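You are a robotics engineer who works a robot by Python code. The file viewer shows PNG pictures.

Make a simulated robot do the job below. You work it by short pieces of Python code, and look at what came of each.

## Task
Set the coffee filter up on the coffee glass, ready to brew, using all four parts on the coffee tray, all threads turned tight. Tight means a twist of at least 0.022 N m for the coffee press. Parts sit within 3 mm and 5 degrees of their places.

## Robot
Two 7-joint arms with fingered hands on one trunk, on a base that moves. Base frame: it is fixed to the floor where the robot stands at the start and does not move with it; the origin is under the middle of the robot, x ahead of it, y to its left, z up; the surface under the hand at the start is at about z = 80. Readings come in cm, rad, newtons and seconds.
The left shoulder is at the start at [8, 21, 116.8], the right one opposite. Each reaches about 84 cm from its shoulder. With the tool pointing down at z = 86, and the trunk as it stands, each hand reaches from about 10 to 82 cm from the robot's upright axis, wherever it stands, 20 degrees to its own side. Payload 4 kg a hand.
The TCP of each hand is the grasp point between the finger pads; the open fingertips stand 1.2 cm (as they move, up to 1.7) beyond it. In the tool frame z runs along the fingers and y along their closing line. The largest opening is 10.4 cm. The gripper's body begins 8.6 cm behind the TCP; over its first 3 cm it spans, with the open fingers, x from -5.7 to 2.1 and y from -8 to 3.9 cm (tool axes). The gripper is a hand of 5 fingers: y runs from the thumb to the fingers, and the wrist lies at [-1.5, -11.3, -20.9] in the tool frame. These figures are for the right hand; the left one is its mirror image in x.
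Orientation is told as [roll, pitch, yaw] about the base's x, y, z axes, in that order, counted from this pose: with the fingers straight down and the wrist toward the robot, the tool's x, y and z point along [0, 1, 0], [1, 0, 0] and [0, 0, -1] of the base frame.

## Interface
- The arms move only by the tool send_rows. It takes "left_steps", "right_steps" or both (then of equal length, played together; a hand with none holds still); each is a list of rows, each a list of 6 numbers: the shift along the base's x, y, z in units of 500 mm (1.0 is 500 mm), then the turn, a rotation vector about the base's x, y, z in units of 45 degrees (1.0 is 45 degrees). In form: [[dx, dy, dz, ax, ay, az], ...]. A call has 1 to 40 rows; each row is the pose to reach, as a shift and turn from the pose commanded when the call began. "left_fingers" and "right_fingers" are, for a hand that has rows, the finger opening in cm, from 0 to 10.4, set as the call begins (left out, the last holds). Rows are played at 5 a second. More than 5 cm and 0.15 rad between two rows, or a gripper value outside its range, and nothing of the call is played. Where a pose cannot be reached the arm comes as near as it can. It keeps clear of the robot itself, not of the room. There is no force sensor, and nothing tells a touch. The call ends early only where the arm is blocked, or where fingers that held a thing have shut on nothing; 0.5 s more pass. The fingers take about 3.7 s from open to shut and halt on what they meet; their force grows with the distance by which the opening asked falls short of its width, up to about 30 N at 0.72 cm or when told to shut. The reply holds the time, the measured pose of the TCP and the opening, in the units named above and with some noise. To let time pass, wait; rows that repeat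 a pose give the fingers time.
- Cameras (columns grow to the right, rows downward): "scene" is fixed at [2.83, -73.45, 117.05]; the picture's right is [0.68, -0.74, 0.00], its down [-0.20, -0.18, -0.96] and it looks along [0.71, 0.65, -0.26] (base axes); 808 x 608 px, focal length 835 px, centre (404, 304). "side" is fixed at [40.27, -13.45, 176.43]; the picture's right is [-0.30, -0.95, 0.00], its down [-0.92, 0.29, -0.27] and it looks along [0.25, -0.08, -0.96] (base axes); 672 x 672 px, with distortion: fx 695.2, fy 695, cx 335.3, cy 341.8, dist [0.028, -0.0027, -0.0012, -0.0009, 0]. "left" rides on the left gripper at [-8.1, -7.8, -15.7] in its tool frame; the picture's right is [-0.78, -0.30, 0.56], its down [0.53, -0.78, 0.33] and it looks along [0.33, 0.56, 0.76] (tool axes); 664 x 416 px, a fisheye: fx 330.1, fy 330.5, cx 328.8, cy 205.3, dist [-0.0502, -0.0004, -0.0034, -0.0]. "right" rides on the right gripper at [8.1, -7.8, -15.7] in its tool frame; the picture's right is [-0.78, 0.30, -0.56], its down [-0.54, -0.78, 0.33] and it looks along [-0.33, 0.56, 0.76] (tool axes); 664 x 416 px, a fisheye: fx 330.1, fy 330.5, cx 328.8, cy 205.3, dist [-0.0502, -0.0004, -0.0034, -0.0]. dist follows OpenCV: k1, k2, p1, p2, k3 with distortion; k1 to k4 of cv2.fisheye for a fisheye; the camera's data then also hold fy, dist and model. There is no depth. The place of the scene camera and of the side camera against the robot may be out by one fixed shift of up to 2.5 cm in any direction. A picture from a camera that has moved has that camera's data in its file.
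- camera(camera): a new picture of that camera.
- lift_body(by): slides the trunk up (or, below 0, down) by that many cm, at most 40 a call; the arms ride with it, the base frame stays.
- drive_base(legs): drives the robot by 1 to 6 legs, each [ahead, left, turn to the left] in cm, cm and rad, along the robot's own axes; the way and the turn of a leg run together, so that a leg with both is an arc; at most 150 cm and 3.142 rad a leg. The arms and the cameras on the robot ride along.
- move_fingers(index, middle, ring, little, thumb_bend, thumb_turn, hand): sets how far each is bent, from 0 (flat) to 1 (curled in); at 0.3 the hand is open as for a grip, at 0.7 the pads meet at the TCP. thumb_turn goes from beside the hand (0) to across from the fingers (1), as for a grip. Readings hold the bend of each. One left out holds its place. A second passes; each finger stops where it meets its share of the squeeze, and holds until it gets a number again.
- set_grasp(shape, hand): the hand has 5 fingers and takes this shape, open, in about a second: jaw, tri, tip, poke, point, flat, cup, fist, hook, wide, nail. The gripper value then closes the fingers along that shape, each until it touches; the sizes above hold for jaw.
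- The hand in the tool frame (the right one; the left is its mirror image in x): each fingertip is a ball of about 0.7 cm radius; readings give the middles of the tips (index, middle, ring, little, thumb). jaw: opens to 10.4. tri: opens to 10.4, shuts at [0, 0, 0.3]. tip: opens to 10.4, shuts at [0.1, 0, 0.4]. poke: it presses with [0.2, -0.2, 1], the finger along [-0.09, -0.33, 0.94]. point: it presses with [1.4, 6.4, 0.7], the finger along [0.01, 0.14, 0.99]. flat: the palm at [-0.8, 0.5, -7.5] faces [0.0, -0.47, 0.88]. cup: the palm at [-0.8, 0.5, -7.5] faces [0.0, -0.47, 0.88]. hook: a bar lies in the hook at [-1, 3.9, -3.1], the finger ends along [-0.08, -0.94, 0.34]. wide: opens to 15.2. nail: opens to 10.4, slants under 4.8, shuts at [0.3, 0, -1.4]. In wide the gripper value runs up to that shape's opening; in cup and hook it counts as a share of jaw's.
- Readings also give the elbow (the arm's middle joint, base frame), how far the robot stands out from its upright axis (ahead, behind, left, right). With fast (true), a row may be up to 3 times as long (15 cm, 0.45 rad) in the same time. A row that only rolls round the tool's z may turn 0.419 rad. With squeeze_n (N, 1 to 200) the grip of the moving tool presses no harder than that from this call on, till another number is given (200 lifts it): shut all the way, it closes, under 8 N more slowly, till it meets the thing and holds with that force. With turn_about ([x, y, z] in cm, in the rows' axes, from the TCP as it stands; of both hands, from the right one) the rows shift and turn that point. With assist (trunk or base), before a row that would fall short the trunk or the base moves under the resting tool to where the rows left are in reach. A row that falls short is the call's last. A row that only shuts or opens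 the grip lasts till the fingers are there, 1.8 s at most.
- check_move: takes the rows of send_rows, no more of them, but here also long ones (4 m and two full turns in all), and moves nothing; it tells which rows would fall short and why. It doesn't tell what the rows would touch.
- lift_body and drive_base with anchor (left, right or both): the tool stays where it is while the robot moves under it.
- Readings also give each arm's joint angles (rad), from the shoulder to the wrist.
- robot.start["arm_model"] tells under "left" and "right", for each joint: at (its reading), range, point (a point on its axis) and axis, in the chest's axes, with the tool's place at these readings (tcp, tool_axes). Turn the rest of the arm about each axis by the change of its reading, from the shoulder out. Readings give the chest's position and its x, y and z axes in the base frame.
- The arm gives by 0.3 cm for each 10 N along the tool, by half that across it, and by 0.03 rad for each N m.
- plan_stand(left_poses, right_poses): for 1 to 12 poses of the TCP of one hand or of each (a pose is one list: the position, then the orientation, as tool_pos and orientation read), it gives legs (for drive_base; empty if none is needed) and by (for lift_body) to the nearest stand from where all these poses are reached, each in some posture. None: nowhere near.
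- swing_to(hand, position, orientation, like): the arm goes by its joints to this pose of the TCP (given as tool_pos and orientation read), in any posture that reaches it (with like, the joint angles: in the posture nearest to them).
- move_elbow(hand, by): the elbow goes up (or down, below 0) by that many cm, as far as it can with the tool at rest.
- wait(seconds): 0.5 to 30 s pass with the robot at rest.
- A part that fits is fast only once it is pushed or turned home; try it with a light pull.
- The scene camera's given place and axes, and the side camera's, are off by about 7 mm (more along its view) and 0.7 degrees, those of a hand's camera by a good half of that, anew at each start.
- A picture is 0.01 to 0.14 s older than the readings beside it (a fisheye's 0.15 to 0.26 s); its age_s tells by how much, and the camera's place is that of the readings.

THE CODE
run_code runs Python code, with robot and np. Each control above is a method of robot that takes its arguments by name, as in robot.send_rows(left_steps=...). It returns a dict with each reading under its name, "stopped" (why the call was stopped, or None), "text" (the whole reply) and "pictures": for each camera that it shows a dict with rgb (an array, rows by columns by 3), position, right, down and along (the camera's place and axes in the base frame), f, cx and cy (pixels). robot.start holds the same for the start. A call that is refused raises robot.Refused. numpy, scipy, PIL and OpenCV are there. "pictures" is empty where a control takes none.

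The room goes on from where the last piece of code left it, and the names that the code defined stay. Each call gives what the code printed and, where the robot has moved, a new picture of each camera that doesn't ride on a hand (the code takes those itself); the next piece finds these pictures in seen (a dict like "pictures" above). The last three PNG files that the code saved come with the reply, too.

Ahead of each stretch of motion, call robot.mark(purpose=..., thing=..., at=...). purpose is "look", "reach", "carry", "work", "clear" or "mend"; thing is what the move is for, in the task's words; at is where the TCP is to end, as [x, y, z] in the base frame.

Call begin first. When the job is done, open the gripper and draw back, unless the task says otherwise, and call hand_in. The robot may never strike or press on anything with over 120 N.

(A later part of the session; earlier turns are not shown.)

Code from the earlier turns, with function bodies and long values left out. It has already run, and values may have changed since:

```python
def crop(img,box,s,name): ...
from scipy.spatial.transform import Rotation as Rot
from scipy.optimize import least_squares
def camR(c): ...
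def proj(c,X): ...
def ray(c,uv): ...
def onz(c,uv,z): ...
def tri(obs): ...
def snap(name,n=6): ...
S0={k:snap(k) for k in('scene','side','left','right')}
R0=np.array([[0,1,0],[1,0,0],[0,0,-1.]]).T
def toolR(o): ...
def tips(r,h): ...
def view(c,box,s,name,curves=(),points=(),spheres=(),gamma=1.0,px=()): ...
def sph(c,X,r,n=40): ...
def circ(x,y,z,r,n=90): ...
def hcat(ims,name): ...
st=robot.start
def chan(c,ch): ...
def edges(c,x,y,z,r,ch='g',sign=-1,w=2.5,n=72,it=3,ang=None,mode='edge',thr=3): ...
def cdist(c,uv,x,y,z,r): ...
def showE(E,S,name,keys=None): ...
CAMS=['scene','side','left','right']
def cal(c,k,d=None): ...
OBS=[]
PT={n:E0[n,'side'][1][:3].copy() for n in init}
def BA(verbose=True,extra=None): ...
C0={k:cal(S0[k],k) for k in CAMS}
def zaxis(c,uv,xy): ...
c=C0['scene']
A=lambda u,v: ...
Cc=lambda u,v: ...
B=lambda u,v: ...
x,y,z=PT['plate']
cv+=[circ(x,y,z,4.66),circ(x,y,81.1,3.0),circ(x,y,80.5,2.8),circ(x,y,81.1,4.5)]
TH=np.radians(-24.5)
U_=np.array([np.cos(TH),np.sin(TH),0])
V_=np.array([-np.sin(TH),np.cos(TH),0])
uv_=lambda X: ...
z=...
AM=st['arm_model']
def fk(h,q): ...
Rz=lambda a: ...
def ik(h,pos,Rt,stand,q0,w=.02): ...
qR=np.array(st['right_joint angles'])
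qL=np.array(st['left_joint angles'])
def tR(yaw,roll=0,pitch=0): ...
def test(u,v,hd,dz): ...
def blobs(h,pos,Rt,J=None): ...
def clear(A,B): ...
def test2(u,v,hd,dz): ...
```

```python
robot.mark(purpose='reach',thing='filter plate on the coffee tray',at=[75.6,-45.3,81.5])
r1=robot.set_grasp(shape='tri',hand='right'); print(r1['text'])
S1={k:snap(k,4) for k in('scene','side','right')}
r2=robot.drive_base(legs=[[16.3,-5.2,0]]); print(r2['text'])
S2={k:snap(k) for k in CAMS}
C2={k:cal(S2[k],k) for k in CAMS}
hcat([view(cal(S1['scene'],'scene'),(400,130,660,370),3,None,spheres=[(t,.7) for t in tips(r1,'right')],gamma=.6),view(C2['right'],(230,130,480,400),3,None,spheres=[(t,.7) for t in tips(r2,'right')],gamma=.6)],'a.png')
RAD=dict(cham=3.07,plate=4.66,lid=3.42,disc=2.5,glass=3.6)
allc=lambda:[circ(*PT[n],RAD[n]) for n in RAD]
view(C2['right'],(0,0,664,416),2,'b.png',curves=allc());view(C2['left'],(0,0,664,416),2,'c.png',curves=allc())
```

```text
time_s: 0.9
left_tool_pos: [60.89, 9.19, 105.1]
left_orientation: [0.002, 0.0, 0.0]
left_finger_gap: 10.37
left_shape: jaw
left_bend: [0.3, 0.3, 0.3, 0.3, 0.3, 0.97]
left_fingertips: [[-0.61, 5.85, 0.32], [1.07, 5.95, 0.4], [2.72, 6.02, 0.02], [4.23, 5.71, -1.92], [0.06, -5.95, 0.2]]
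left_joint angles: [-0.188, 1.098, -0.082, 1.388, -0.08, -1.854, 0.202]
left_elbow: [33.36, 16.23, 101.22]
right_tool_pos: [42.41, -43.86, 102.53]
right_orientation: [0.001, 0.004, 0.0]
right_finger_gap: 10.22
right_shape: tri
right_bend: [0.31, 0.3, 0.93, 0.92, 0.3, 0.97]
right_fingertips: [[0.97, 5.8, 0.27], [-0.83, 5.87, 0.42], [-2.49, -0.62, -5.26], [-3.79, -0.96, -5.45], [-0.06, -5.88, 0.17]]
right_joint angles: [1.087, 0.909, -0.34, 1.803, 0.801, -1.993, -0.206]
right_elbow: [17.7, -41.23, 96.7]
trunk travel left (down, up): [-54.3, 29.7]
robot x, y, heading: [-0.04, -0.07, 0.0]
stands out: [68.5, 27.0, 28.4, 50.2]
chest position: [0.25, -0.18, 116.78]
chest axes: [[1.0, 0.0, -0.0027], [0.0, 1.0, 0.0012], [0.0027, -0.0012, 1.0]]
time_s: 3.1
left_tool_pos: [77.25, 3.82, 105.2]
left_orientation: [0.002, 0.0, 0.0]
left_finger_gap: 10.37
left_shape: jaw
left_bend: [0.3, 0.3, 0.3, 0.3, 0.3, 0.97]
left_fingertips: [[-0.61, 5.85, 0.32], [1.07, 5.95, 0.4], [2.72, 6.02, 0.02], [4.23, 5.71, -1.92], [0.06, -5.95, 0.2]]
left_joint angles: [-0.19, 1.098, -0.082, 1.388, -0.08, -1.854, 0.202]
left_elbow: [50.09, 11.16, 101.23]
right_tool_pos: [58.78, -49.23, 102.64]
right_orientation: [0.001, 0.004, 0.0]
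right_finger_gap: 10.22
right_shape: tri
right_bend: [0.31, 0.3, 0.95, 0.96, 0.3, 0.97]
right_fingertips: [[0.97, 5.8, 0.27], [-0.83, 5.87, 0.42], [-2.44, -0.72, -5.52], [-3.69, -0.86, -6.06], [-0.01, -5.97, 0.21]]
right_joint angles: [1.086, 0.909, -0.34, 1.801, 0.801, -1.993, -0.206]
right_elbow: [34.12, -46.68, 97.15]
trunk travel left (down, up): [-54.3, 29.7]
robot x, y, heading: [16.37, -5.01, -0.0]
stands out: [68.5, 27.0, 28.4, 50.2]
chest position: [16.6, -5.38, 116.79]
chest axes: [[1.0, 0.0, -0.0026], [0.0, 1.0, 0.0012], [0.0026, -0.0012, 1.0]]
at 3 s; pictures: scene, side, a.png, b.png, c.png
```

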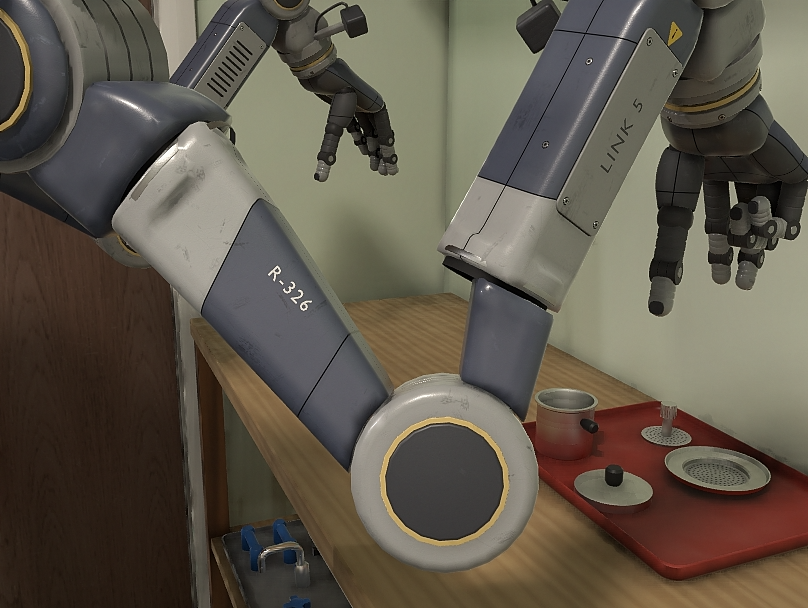

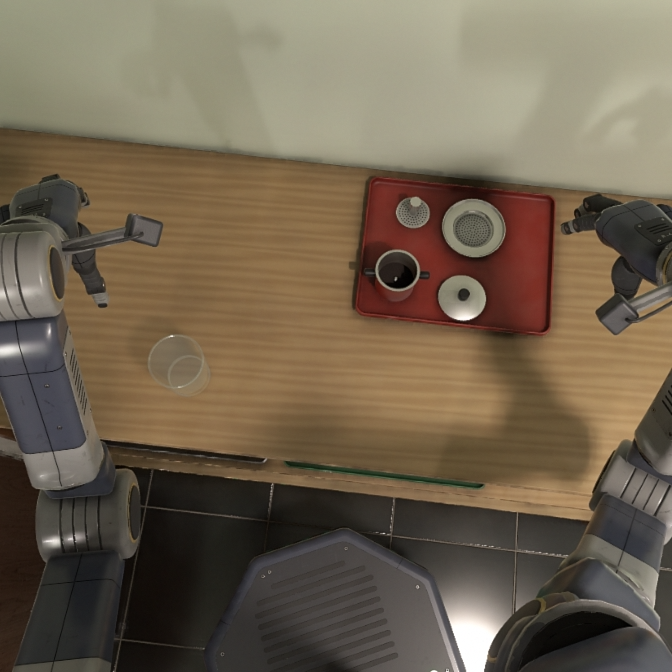

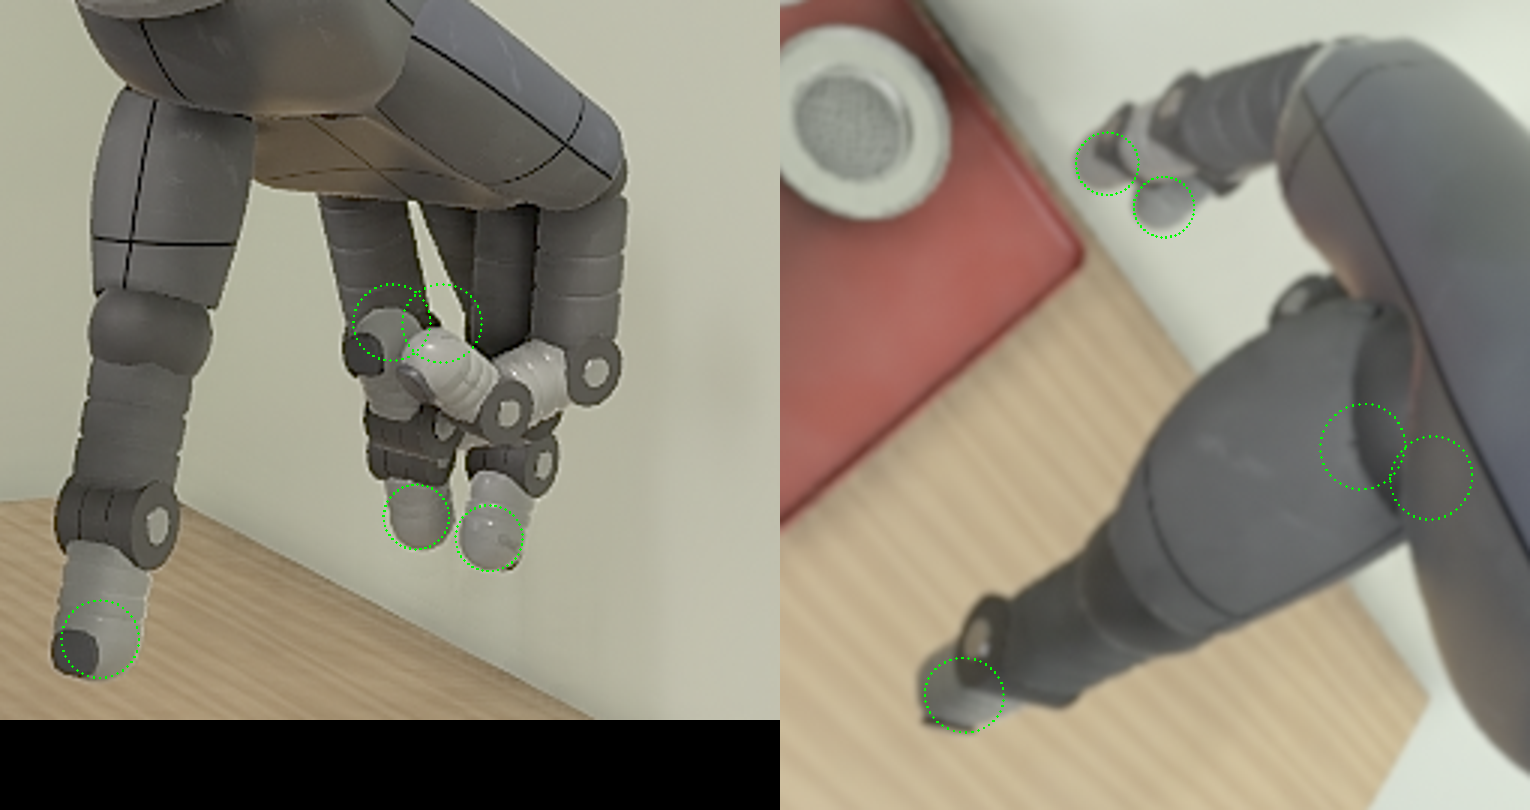

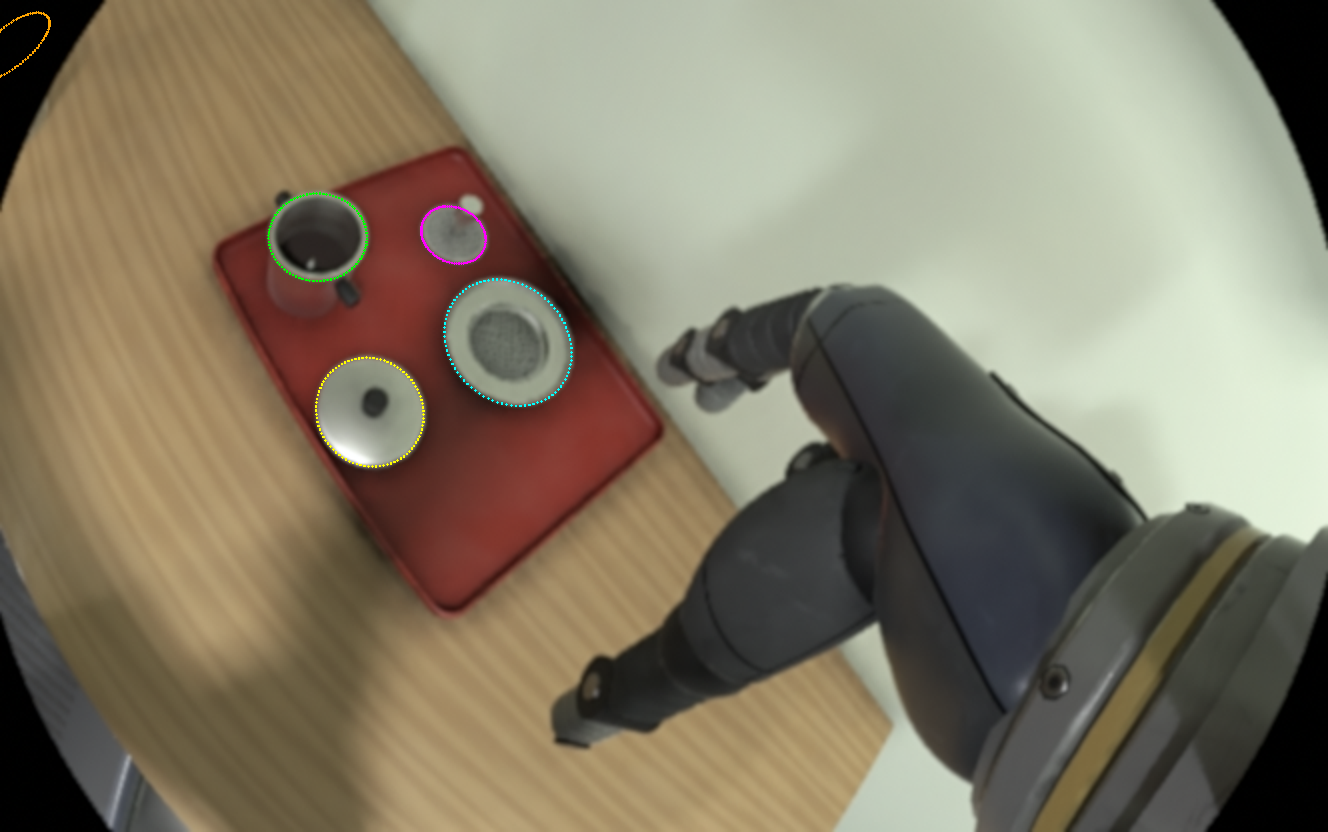

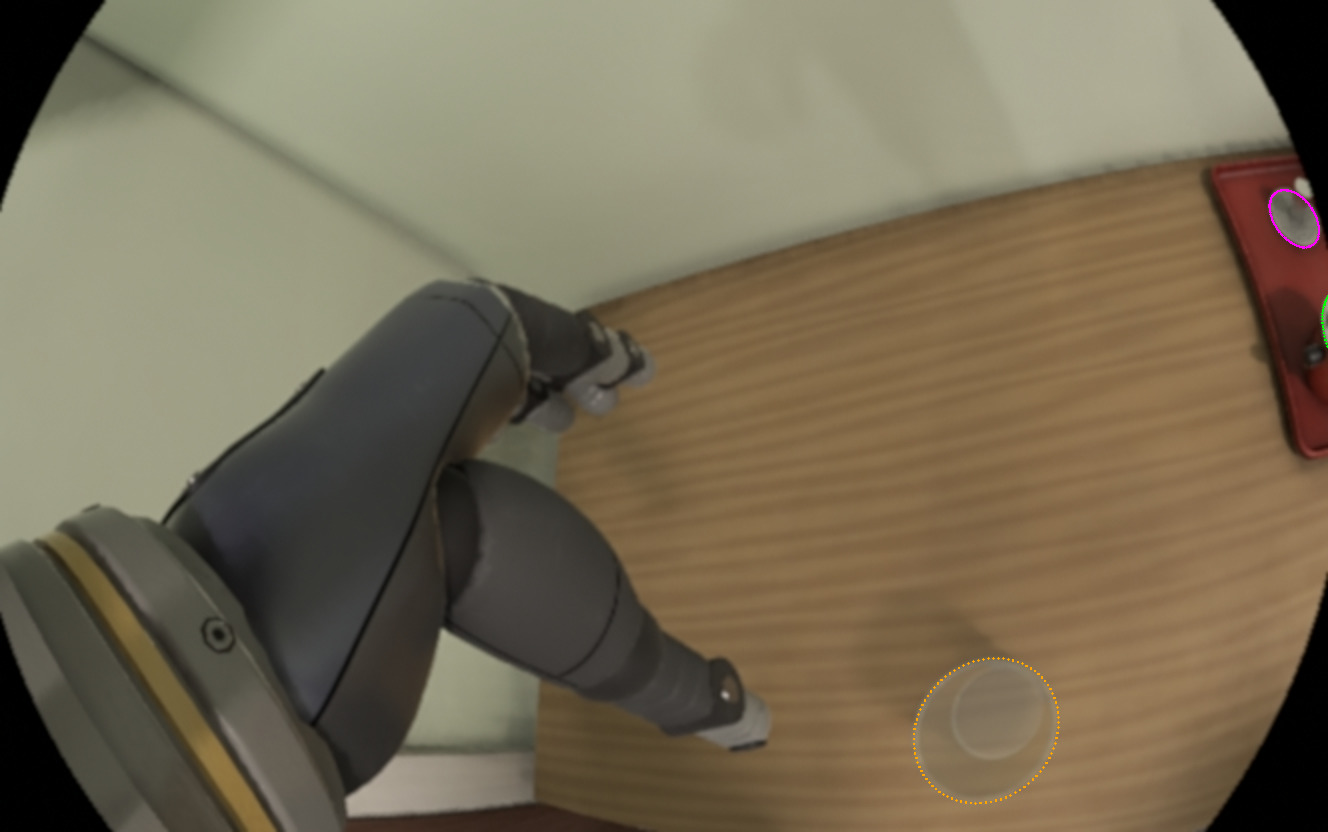

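```python
def addobs(S,k,n,sig=.45,show=None,**kw):
    c=cal(S[k],k); kw.setdefault('w',2)
    if n.startswith('glass'): kw.setdefault('ch','b'); kw.setdefault('thr',2)
    e=edges(c,*PT[n],RAD[n],**kw); print(n,k,len(e[0]),e[1].round(2),round(e[2],2))
    OBS.append((k,S[k],proj(c,e[1][:3])[0],n,sig)); return e
for n in('cham','plate','lid','disc'): addobs(S2,'right',n)
addobs(S2,'left','glass'); addobs(S2,'left','disc',sig=.8)
BA(False)
for vv in(64,58):
    c=cal(S0['scene'],'scene'); d=ray(c,[[125,177],[38,185]]); X=c['position']+d*((vv-c['position']@V_)/(d@V_))[:,None]; print('door handle',uv_(X).tolist())
G=PT['glass']
for dz in (0,8):
    stand=(16.35,-5.2,0,dz)
    for seq in((20,60,90,110,125,140),(20,-10,-40,-60,-80,-100)):
        q=np.array([-.3,.9,-.3,1.2,.2,-1.5,.2])
        for a in seq:
            q,e,J=ik('right',[G[0],G[1],94.1],tR(a),stand,q); print(dz,a,q.round(2),round(e,3),J[3].round(0))
    for b in(90,105):
        for rr in(10,4.2):
            p=[G[0]+rr*np.cos(np.radians(b)),G[1]+rr*np.sin(np.radians(b)),92.7]
            q,e,J=ik('left',p,tR(b-90,-80),stand,qL); print('L',b,rr,q.round(2),round(e,3),uv_(J[3])[0],uv_(J[5])[0])
```

```text
cham right 72 [ 71.34 -31.47  85.89   3.13] 0.13
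plate right 72 [ 75.77 -45.3   81.57   4.72] 0.15
lid right 72 [ 66.1  -39.92  81.29   3.48] 0.16
disc right 64 [ 81.1  -37.75  80.75   2.56] 0.11
glass left 70 [67.11  0.38 89.05  3.6 ] 0.17
disc left 62 [ 81.05 -37.91  80.75   2.58] 0.18
scene [-0.57  0.53  1.58] [ 0.38 -0.08 -0.31] [0.16 0.2  0.28]
side [-0.76  0.27  0.38] [0.08 0.07 0.37] [0.5  0.38 0.18]
left [-0.03  0.1   0.23] [-0.22 -0.22 -0.2 ] [0.1  0.11 0.17]
right [-0.03  0.14 -0.03] [-0.08  0.1   0.1 ] [0.1  0.1  0.13]
cham [ 71.38 -31.52  85.83] [0.1  0.07 0.15]
disc [ 81.17 -37.79  80.68] [0.13 0.09 0.2 ]
glass [67.16  0.4  88.96] [0.1  0.09 0.17]
lid [ 66.16 -39.95  81.22] [0.1  0.08 0.15]
plate [ 75.8  -45.32  81.51] [0.12 0.09 0.19]
cost 6.449295106393302
door handle [[43.2, 64.0, 102.4], [31.5, 64.0, 101.8]]
door handle [[42.7, 58.0, 103.1], [31.5, 58.0, 102.4]]
0 20 [-0.32  0.76 -0.35  1.59  0.06 -1.69  0.34] 0.0 [ 43. -21.  94.]
0 60 [-0.2   0.81 -0.28  1.47  0.55 -1.65 -0.37] 0.0 [ 44. -22.  95.]
0 90 [-0.18  0.94 -0.25  1.21  0.82 -1.76 -0.89] 0.0 [ 47. -22.  98.]
0 110 [-0.2   1.06 -0.27  0.98  0.94 -1.86 -1.22] 0.0 [ 49. -22. 101.]
0 125 [-0.23  1.16 -0.3   0.78  0.98 -1.94 -1.48] 0.0 [ 50. -21. 103.]
0 140 [-0.25  1.28 -0.45  0.56  1.1  -1.98 -1.75] 0.0 [ 52. -20. 107.]
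0 20 [-0.32  0.76 -0.35  1.59  0.06 -1.69  0.34] 0.0 [ 43. -21.  94.]
0 -10 [-0.46  0.82 -0.37  1.48 -0.25 -1.86  0.83] 0.0 [ 43. -18.  95.]
0 -40 [-0.75  0.92 -0.04  1.23 -0.67 -1.98  1.15] 0.0 [ 41. -11.  97.]
0 -60 [-0.94  1.06  0.34  1.   -1.03 -1.98  1.37] 0.0 [ 38.  -5. 100.]
0 -80 [-1.    1.25  0.73  0.74 -1.37 -1.98  1.69] 0.0 [ 38.  -2. 106.]
0 -100 [-0.92  1.49  1.34  0.43 -1.86 -1.98  2.14] 0.001 [ 40.  -1. 114.]
L 90 10 [-0.04  0.32  0.63  1.48  1.23 -1.54  0.07] 0.0 [23.  26.4 87.8] [37.8 51.6 94.9]
L 90 4.2 [-0.07  0.22  0.43  1.56  1.28 -1.33  0.13] 0.0 [20.1 25.3 87.1] [40.2 46.3 94.9]
L 105 10 [ 0.17 -0.01  0.26  1.78  1.32 -1.14  0.19] 0.001 [13.8 22.8 86.8] [32.6 44.8 94.9]
L 105 4.2 [ 0.08 -0.02  0.14  1.8   1.24 -0.93  0.26] 0.001 [13.1 22.9 86.9] [36.2 40.3 94.9]
8 20 [-0.31  0.58 -0.37  1.54  0.   -1.47  0.34] 0.0 [ 39. -22.  99.]
8 60 [-0.17  0.65 -0.33  1.41  0.52 -1.46 -0.46] 0.0 [ 41. -24. 100.]
8 90 [-0.16  0.81 -0.31  1.15  0.81 -1.6  -1.  ] 0.0 [ 44. -24. 103.]
8 110 [-0.18  0.94 -0.33  0.92  0.92 -1.71 -1.34] 0.0 [ 47. -23. 106.]
8 125 [-0.22  1.05 -0.36  0.71  0.97 -1.79 -1.6 ] 0.0 [ 49. -21. 108.]
8 140 [-0.28  1.18 -0.4   0.47  0.98 -1.86 -1.88] 0.0 [ 50. -19. 112.]
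8 20 [-0.31  0.58 -0.37  1.54  0.   -1.47  0.34] 0.0 [ 39. -22.  99.]
8 -10 [-0.46  0.65 -0.37  1.43 -0.3  -1.66  0.89] 0.0 [ 39. -19. 100.]
8 -40 [-0.6   0.79 -0.31  1.17 -0.45 -1.88  1.37] 0.0 [ 41. -15. 103.]
8 -60 [-0.71  0.91 -0.15  0.94 -0.55 -1.98  1.65] 0.0 [ 41. -12. 105.]
8 -80 [-0.86  1.07  0.31  0.67 -0.89 -1.98  1.89] 0.0 [ 40.  -6. 109.]
8 -100 [-0.82  1.28  0.68  0.32 -1.12 -1.98  2.27] 0.001 [ 42.  -5. 115.]
L 90 10 [-0.03  0.28  0.64  1.25  1.27 -1.49 -0.18] 0.0 [22.1 26.  95.6] [37.8 51.6 94.9]
L 90 4.2 [-0.07  0.18  0.44  1.33  1.37 -1.27 -0.14] 0.0 [19.1 24.9 95. ] [40.2 46.3 94.9]
L 105 10 [ 0.21 -0.05  0.22  1.55  1.46 -1.08 -0.11] 0.001 [12.9 22.1 94.9] [32.6 44.8 94.9]
L 105 4.2 [ 0.12 -0.06  0.09  1.56  1.45 -0.87 -0.08] 0.001 [12.2 22.3 95. ] [36.2 40.3 94.9]
at 3 s; pictures: none, as the robot has not moved
```

```python
from scipy.interpolate import PchipInterpolator
from scipy.spatial.transform import Slerp
LAST=r2; CMD={}
def sync(r,hs=('left','right')):
    for h in hs: CMD[h]=(np.array(r[h+'_tool_pos']),toolR(r[h+'_orientation']))
def eul(Rt): return np.degrees(Rot.from_matrix(Rt@R0.T).as_euler('xyz'))
def dense(h,wps):
    W=np.array([np.r_[CMD[h][0],eul(CMD[h][1])]]+[np.array(w,float) for w in wps])
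    d=np.maximum(np.linalg.norm(np.diff(W[:,:3],axis=0),axis=1),np.linalg.norm(np.diff(W[:,3:],axis=0),axis=1)*.35)+1e-3
    s=np.r_[0,np.cumsum(d)]; return PchipInterpolator(s,W)(np.linspace(0,s[-1],400))
def plan(step=3.,rot=.12,nmin=2,**hw):
    P_={h:dense(h,w) for h,w in hw.items()}; L={}
    for h,W in P_.items():
        Rr=Rot.from_euler('xyz',W[:,3:],degrees=True)
        L[h]=np.r_[0,np.cumsum(np.maximum(np.linalg.norm(np.diff(W[:,:3],axis=0),axis=1)/step,(Rr[1:]*Rr[:-1].inv()).magnitude()/rot)+1e-9)]
    n=int(min(40,max(nmin,np.ceil(max(l[-1] for l in L.values())*1.25))))
    t=(np.arange(n)+.5)/n; v=np.minimum(1,np.minimum(t,1-t)/.2); f=np.cumsum(v)/v.sum(); rows={}; ends={}
    for h,W in P_.items():
        Q=np.stack([np.interp(f*L[h][-1],L[h],W[:,j]) for j in range(6)],1)
        rows[h+'_steps']=[list(map(float,np.r_[(q[:3]-CMD[h][0])/50,Rot.from_matrix(toolR(np.radians(q[3:]))@CMD[h][1].T).as_rotvec()/(np.pi/4)])) for q in Q]
        ends[h]=(Q[-1,:3],toolR(np.radians(Q[-1,3:])))
    return rows,ends
def rep(r,hs):
    print('t',r['time_s'],'stopped:',r['stopped'],[l for l in r['text'].split('\n') if ':' not in l or l.split(':')[0] not in st])
    for h in hs:
        print(h,'pos',r[h+'_tool_pos'],'err',(np.array(r[h+'_tool_pos'])-CMD[h][0]).round(2),'ori',np.degrees(r[h+'_orientation']).round(1),'gap',r[h+'_finger_gap'],'\n  tips',r[h+'_fingertips'],'\n  q',r[h+'_joint angles'],'elbow',r[h+'_elbow'])
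def go(step=3.,rot=.12,nmin=2,lf=None,rf=None,sq=None,check=False,quiet=False,**hw):
    global LAST
    rows,ends=plan(step,rot,nmin,**hw)
    if check:
        print(len(list(rows.values())[0]),robot.check_move(**rows)['text']); return
    kw={}
    if lf is not None: kw['left_fingers']=lf
    if rf is not None: kw['right_fingers']=rf
    if sq is not None: kw['squeeze_n']=sq
    r=robot.send_rows(**rows,**kw); LAST=r; CMD.update(ends)
    if not quiet or r['stopped']: rep(r,hw)
    if r['stopped']: sync(r,hw); raise RuntimeError(r['stopped'])
    return r
def grip(h,w,sq=None,n=1,quiet=False):
    global LAST
    kw={h+'_steps':[[0]*6]*n,h+'_fingers':w}
    if sq: kw['squeeze_n']=sq
    LAST=robot.send_rows(**kw)
    if not quiet or LAST['stopped']: rep(LAST,[h])
    return LAST
r=robot.lift_body(by=8,anchor='both'); sync(r); rep(r,['left','right'])
r=robot.set_grasp(shape='tri',hand='left'); sync(r); rep(r,['left','right'])
G=PT['glass']; BETA=100; eb=np.array([np.cos(np.radians(BETA)),np.sin(np.radians(BETA))])
mv=dict(left=[[*(G[:2]+11*eb),93.5,-80,0,BETA-90]],right=[[74.5,-45.6,90.5,0,0,20],[75.8,-45.32,85.5,0,0,20]])
go(check=True,**mv)
```

```text
t 4.8 stopped: None []
left pos [77.24, 3.94, 105.01] err [0. 0. 0.] ori [0.1 0.  0. ] gap 10.37 
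  tips [[-0.61, 5.85, 0.32], [1.07, 5.95, 0.4], [2.72, 6.02, 0.02], [4.23, 5.71, -1.92], [0.06, -5.95, 0.2]] 
  q [-0.183, 0.892, -0.091, 1.431, -0.089, -1.695, 0.223] elbow [46.27, 11.91, 104.36]
right pos [58.87, -49.32, 102.52] err [0. 0. 0.] ori [0.1 0.2 0. ] gap 10.22 
  tips [[0.97, 5.8, 0.27], [-0.83, 5.87, 0.42], [-2.44, -0.72, -5.52], [-3.69, -0.86, -6.06], [-0.01, -5.97, 0.21]] 
  q [1.138, 0.668, -0.412, 1.824, 0.695, -1.822, -0.344] elbow [30.91, -42.25, 99.93]
t 5.7 stopped: None []
left pos [77.28, 3.9, 105.08] err [0. 0. 0.] ori [0.1 0.  0. ] gap 10.18 
  tips [[-0.85, 5.79, 0.34], [0.87, 5.86, 0.35], [2.47, -0.73, -5.08], [3.69, -0.89, -5.54], [0.06, -5.95, 0.2]] 
  q [-0.185, 0.894, -0.091, 1.431, -0.089, -1.696, 0.223] elbow [46.27, 11.91, 104.36]
right pos [58.79, -49.22, 102.61] err [0. 0. 0.] ori [0.1 0.2 0. ] gap 10.22 
  tips [[0.97, 5.8, 0.27], [-0.83, 5.87, 0.42], [-2.44, -0.72, -5.52], [-3.69, -0.86, -6.06], [-0.01, -5.97, 0.21]] 
  q [1.138, 0.668, -0.412, 1.827, 0.695, -1.824, -0.342] elbow [30.91, -42.25, 99.93]
15 every row is in reach
left fingertips at the last pose, as now bent (base frame): [[70.9, 11.9, 94.5], [71.0, 12.1, 92.7], [63.5, 16.5, 92.0], [63.2, 17.2, 90.9], [59.4, 10.1, 93.6]]
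right fingertips at the last pose, as now bent (base frame): [[80.9, -42.3, 85.3], [81.6, -44.0, 85.2], [76.0, -47.8, 91.0], [76.3, -48.9, 91.6], [70.2, -47.2, 85.3]]
at 6 s; pictures: scene, side
```

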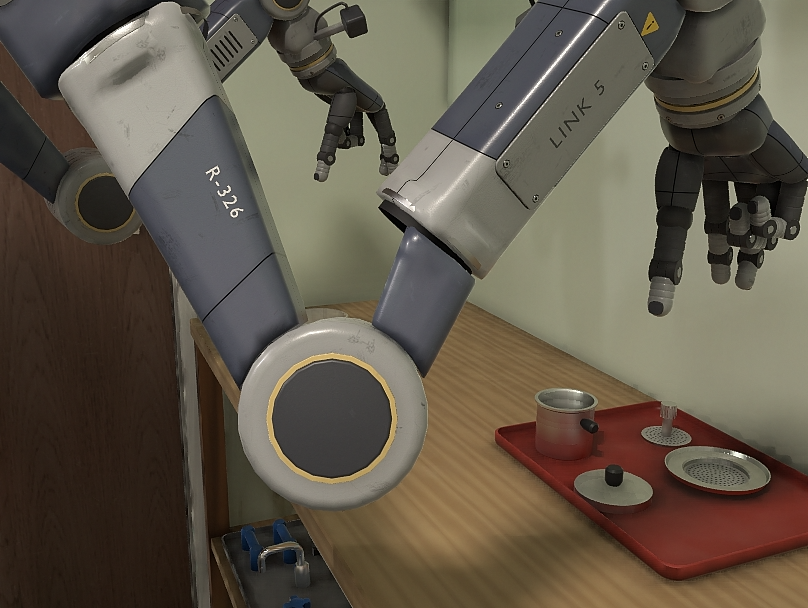

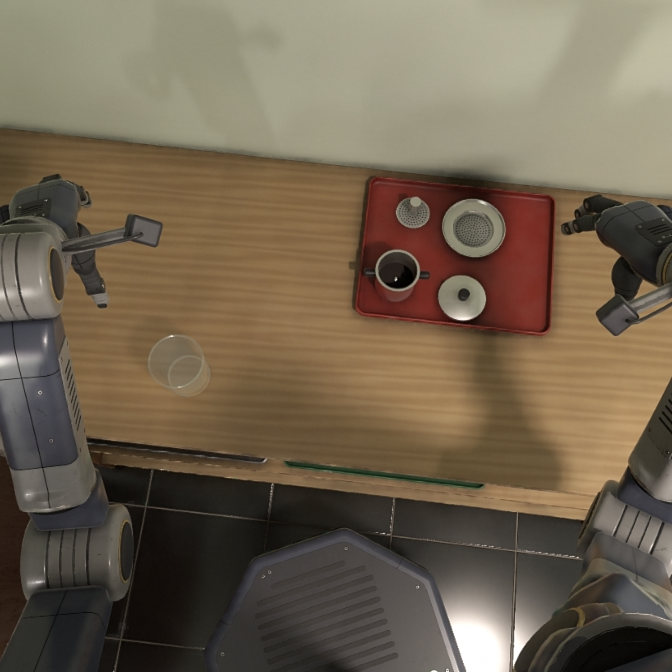

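```python
CMD['right']=(np.array([58.81,-49.25,102.59]),CMD['right'][1]); CMD['left']=(np.array([77.26,3.89,105.08]),CMD['left'][1])
r3=go(lf=3.5,**mv)
S3={k:snap(k) for k in CAMS}; C3={k:cal(S3[k],k) for k in CAMS}
sp=[(t,.7) for h in('left','right') for t in tips(r3,h)[[0,1,4]]]
view(C3['right'],(0,0,664,416),2,'a.png',curves=allc(),spheres=sp[3:]);view(C3['left'],(0,0,664,416),2,'b.png',curves=allc(),spheres=sp[:3])
view(C3['scene'],(600,340,808,520),6,'c.png',curves=allc(),spheres=sp,gamma=.7)
for S,r in((S0,st),(S2,r2),(S3,r3)):
    for h in('left','right'):
        Rt=toolR(r[h+'_orientation']); print(h,((S[h]['position']-r[h+'_tool_pos'])@Rt).round(2),(camR(S[h])@Rt).round(4).ravel())
```

```text
t 9.8 stopped: None ["left joints allow a turn about the tool's z of: [1.396, -1.571]", "right joints allow a turn about the tool's z of: [2.443, -0.698]"]
left pos [65.21, 11.33, 93.65] err [-0.04  0.1   0.15] ori [-80.1  -0.1   9.9] gap 3.68 
  tips [[-0.88, 2.34, 0.39], [0.88, 2.47, 0.31], [2.53, -0.62, -5.44], [3.6, -0.76, -6.12], [-0.04, -2.47, 0.33]] 
  q [0.002, 0.056, 0.531, 1.492, 1.408, -1.276, -0.099] elbow [24.33, 14.92, 94.79]
right pos [75.81, -45.22, 85.61] err [0.01 0.1  0.11] ori [-0.1  0.2 20.1] gap 10.22 
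  tips [[0.97, 5.8, 0.27], [-0.83, 5.87, 0.42], [-2.44, -0.72, -5.52], [-3.69, -0.86, -6.06], [-0.01, -5.97, 0.21]] 
  q [0.782, 0.761, -0.511, 0.984, 0.78, -1.187, -0.773] elbow [37.62, -40.39, 102.04]
left [ -8.07  -7.76 -15.85] [-0.7768 -0.2977  0.555   0.5349 -0.7771  0.3317  0.3326  0.5545  0.7629]
right [  8.06  -7.67 -15.87] [-0.7755  0.2958 -0.5578 -0.5351 -0.7769  0.3319 -0.3351  0.5558  0.7608]
left [ -8.03  -7.74 -15.81] [-0.7757 -0.298   0.5562  0.5357 -0.777   0.3307  0.3336  0.5545  0.7624]
right [  8.18  -7.64 -15.72] [-0.7767  0.2951 -0.5564 -0.5341 -0.7769  0.3335 -0.3339  0.5562  0.761 ]
left [ -8.12  -7.9  -15.75] [-0.775  -0.2971  0.5578  0.5357 -0.7771  0.3304  0.3353  0.5549  0.7614]
right [  8.14  -7.79 -15.76] [-0.777   0.2964 -0.5553 -0.5344 -0.7767  0.3333 -0.3325  0.5557  0.762 ]
at 10 s; pictures: scene, side, a.png, b.png, c.png
```

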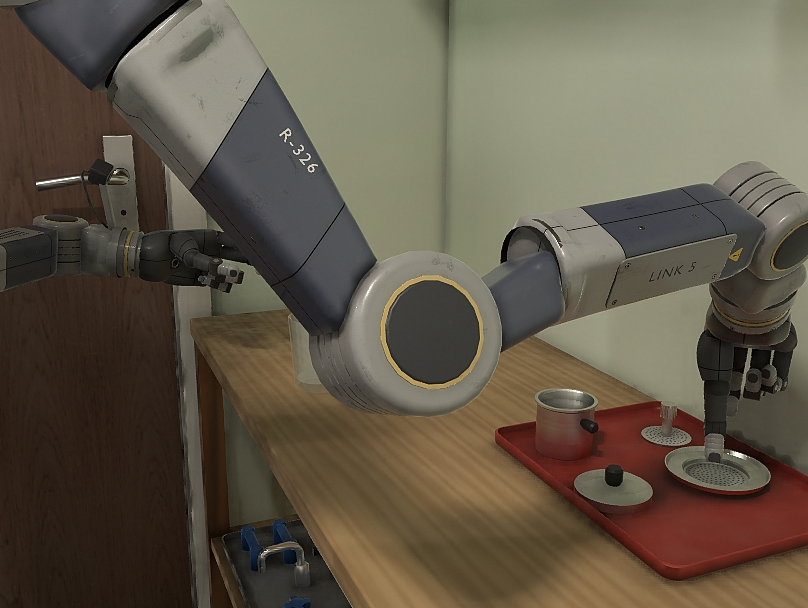

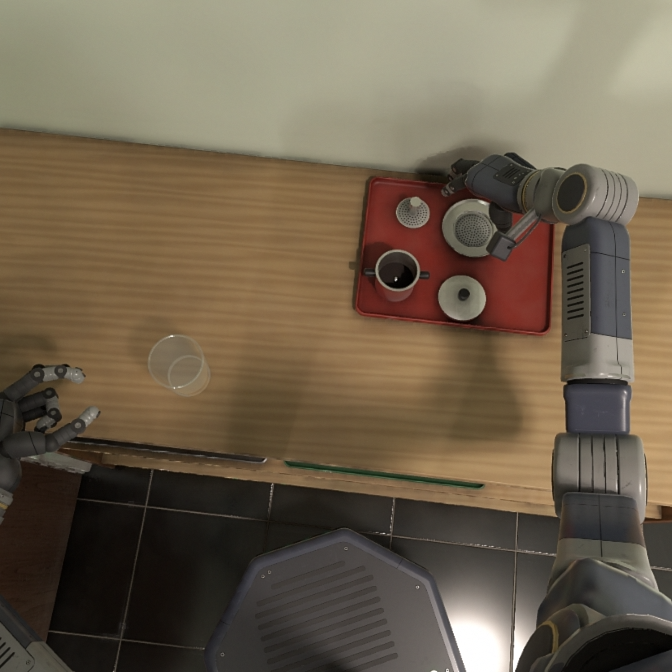

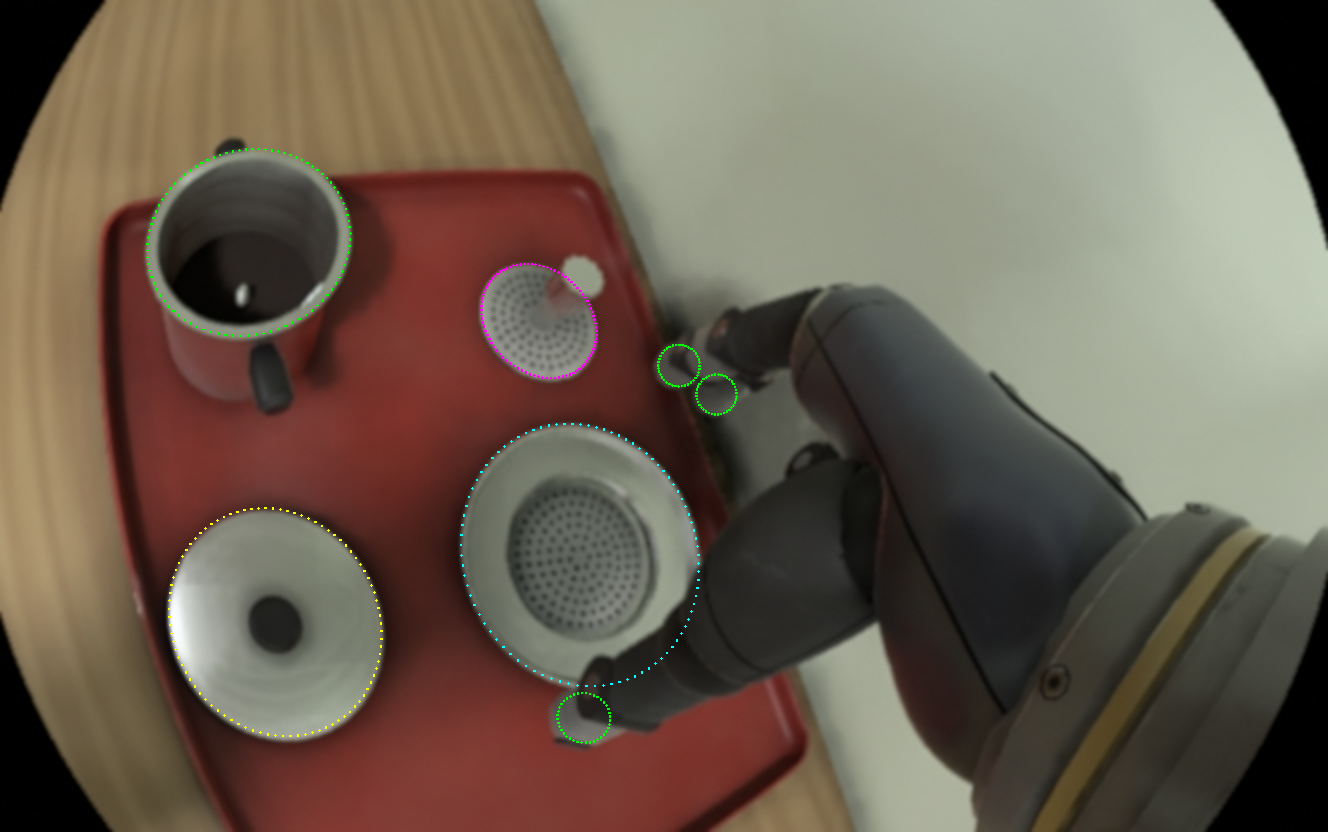

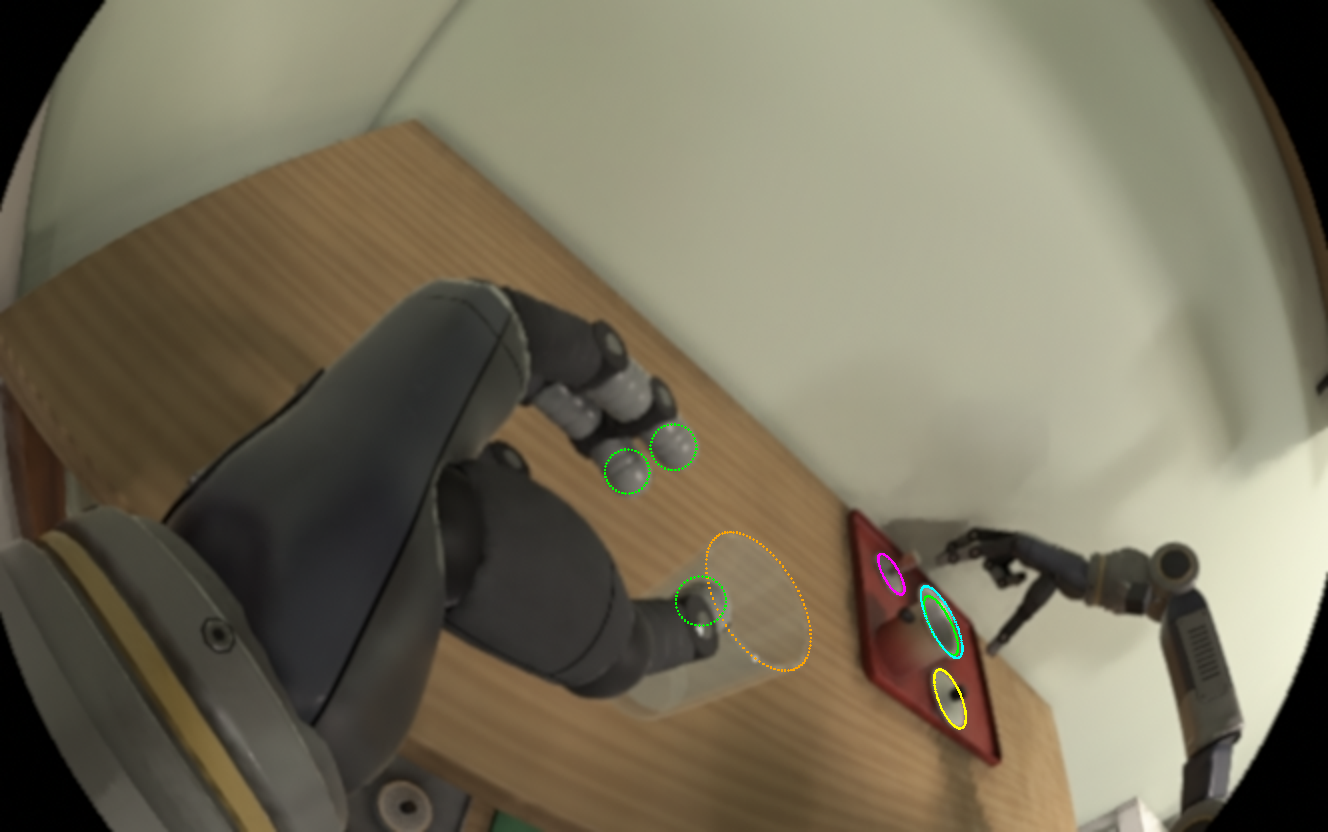

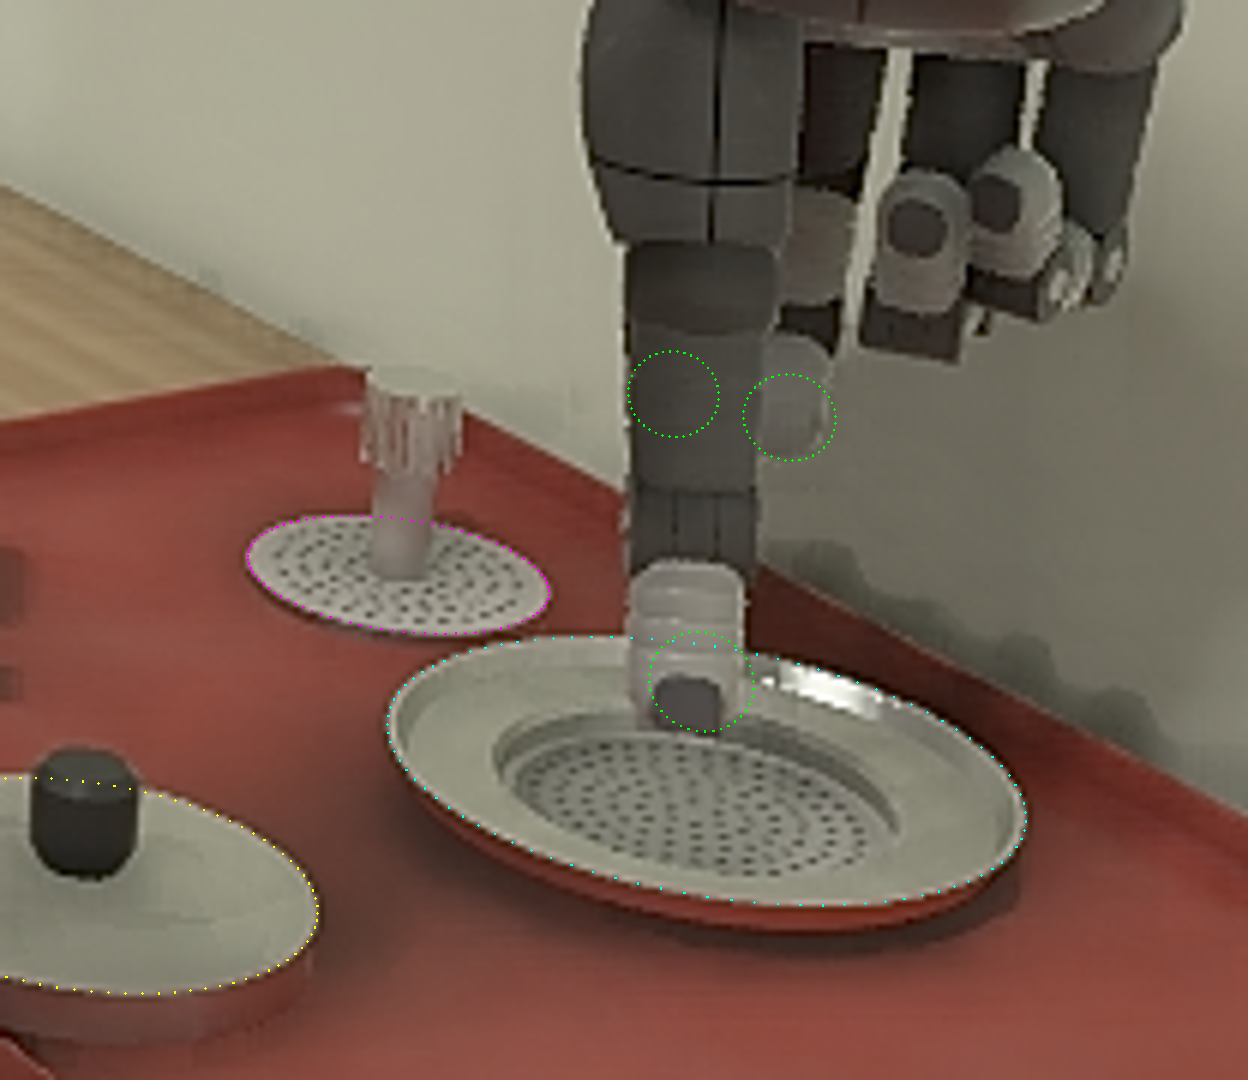

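```python
E3={}
for n in('cham','plate','lid','disc'): E3[n,'right']=addobs(S3,'right',n,w=3,sig=.4)
E3['glass','left']=addobs(S3,'left','glass',sig=.5)
E3['lid','left']=addobs(S3,'left','lid',sig=.6); E3['disc','left']=addobs(S3,'left','disc',sig=.6)
HE={'left':[],'right':[]}
def addhe(S,r):
    for h in HE:
        if h in S:
            Rt=toolR(r[h+'_orientation']); HE[h].append(((S[h]['position']-r[h+'_tool_pos'])@Rt,camR(S[h])@Rt))
for S,r in((S0,st),(S1,r1),(S2,r2),(S3,r3)): addhe(S,r)
def tcp(S,h):
    t=np.mean([x[0] for x in HE[h]],0); M=Rot.from_matrix([x[1] for x in HE[h]]).mean().as_matrix()
    Rt=camR(S[h]).T@M; return S[h]['position']-Rt@t,Rt
def tipsS(S,r,h):
    p,Rt=tcp(S,h); return p+np.array(r[h+'_fingertips'])@Rt.T
BA(False)
C3={k:cal(S3[k],k) for k in CAMS}
for h in HE: p,Rt=tcp(S3,h); print(h,p.round(2),eul(Rt).round(2))
for (n,k),e in E3.items():
    f=least_squares(lambda p:cdist(C3[k],e[0],p[0],p[1],PT[n][2],p[2]),e[1][[0,1,3]]); print(n,k,f.x.round(2))
sp=[(t,.7) for h in('left','right') for t in tipsS(S3,r3,h)[[0,1,4]]]
view(C3['side'],(0,320,220,490),6,'a.png',curves=allc(),spheres=sp,gamma=.7)
x,y,z=PT['cham']
view(C3['right'],(60,55,320,215),5,'b.png',curves=allc()+[circ(x,y,z,2.67),circ(x,y,82.1,2.67),circ(x,y,80.5,2.78),circ(*PT['disc'][:2],84.25,.82)],points=[[x,y,82.1],[x,y,83.1]],gamma=.6)
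```

```text
cham right 72 [ 71.33 -31.57  85.83   3.1 ] 0.18
plate right 53 [ 75.77 -45.4   81.51   4.7 ] 0.21
lid right 72 [ 66.11 -40.04  81.22   3.45] 0.13
disc right 65 [ 81.12 -37.82  80.68   2.54] 0.18
glass left 62 [67.08  0.54 88.96  3.62] 0.3
lid left 68 [ 66.22 -39.52  81.22   3.47] 0.24
disc left 69 [ 81.16 -37.41  80.68   2.53] 0.2
scene [-0.58  0.48  1.5 ] [ 0.32 -0.07 -0.36] [0.14 0.14 0.22]
side [-0.93  0.26  0.38] [0.06 0.2  0.33] [0.47 0.34 0.17]
left [-0.07  0.06  0.27] [-0.34 -0.05 -0.23] [0.09 0.08 0.1 ]
right [-0.06  0.09  0.01] [-0.19  0.18  0.07] [0.07 0.06 0.09]
cham [ 71.36 -31.57  85.81] [0.07 0.05 0.09]
disc [ 81.15 -37.85  80.66] [0.1  0.06 0.13]
glass [67.13  0.37 88.9 ] [0.07 0.06 0.06]
lid [ 66.14 -40.01  81.2 ] [0.07 0.05 0.11]
plate [ 75.78 -45.39  81.49] [0.09 0.06 0.13]
cost 8.108764277458043
left [65.12 11.28 93.66] [-80.    -0.04   9.94]
right [ 75.7  -45.19  85.55] [ 0.03  0.21 20.08]
cham right [ 71.36 -31.57   3.09]
plate right [ 75.78 -45.39   4.69]
lid right [ 66.14 -40.03   3.45]
disc right [ 81.13 -37.83   2.53]
glass left [67.13  0.37  3.64]
lid left [ 66.15 -39.93   3.49]
disc left [ 81.15 -37.79   2.55]
at 10 s; pictures: a.png, b.png
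```

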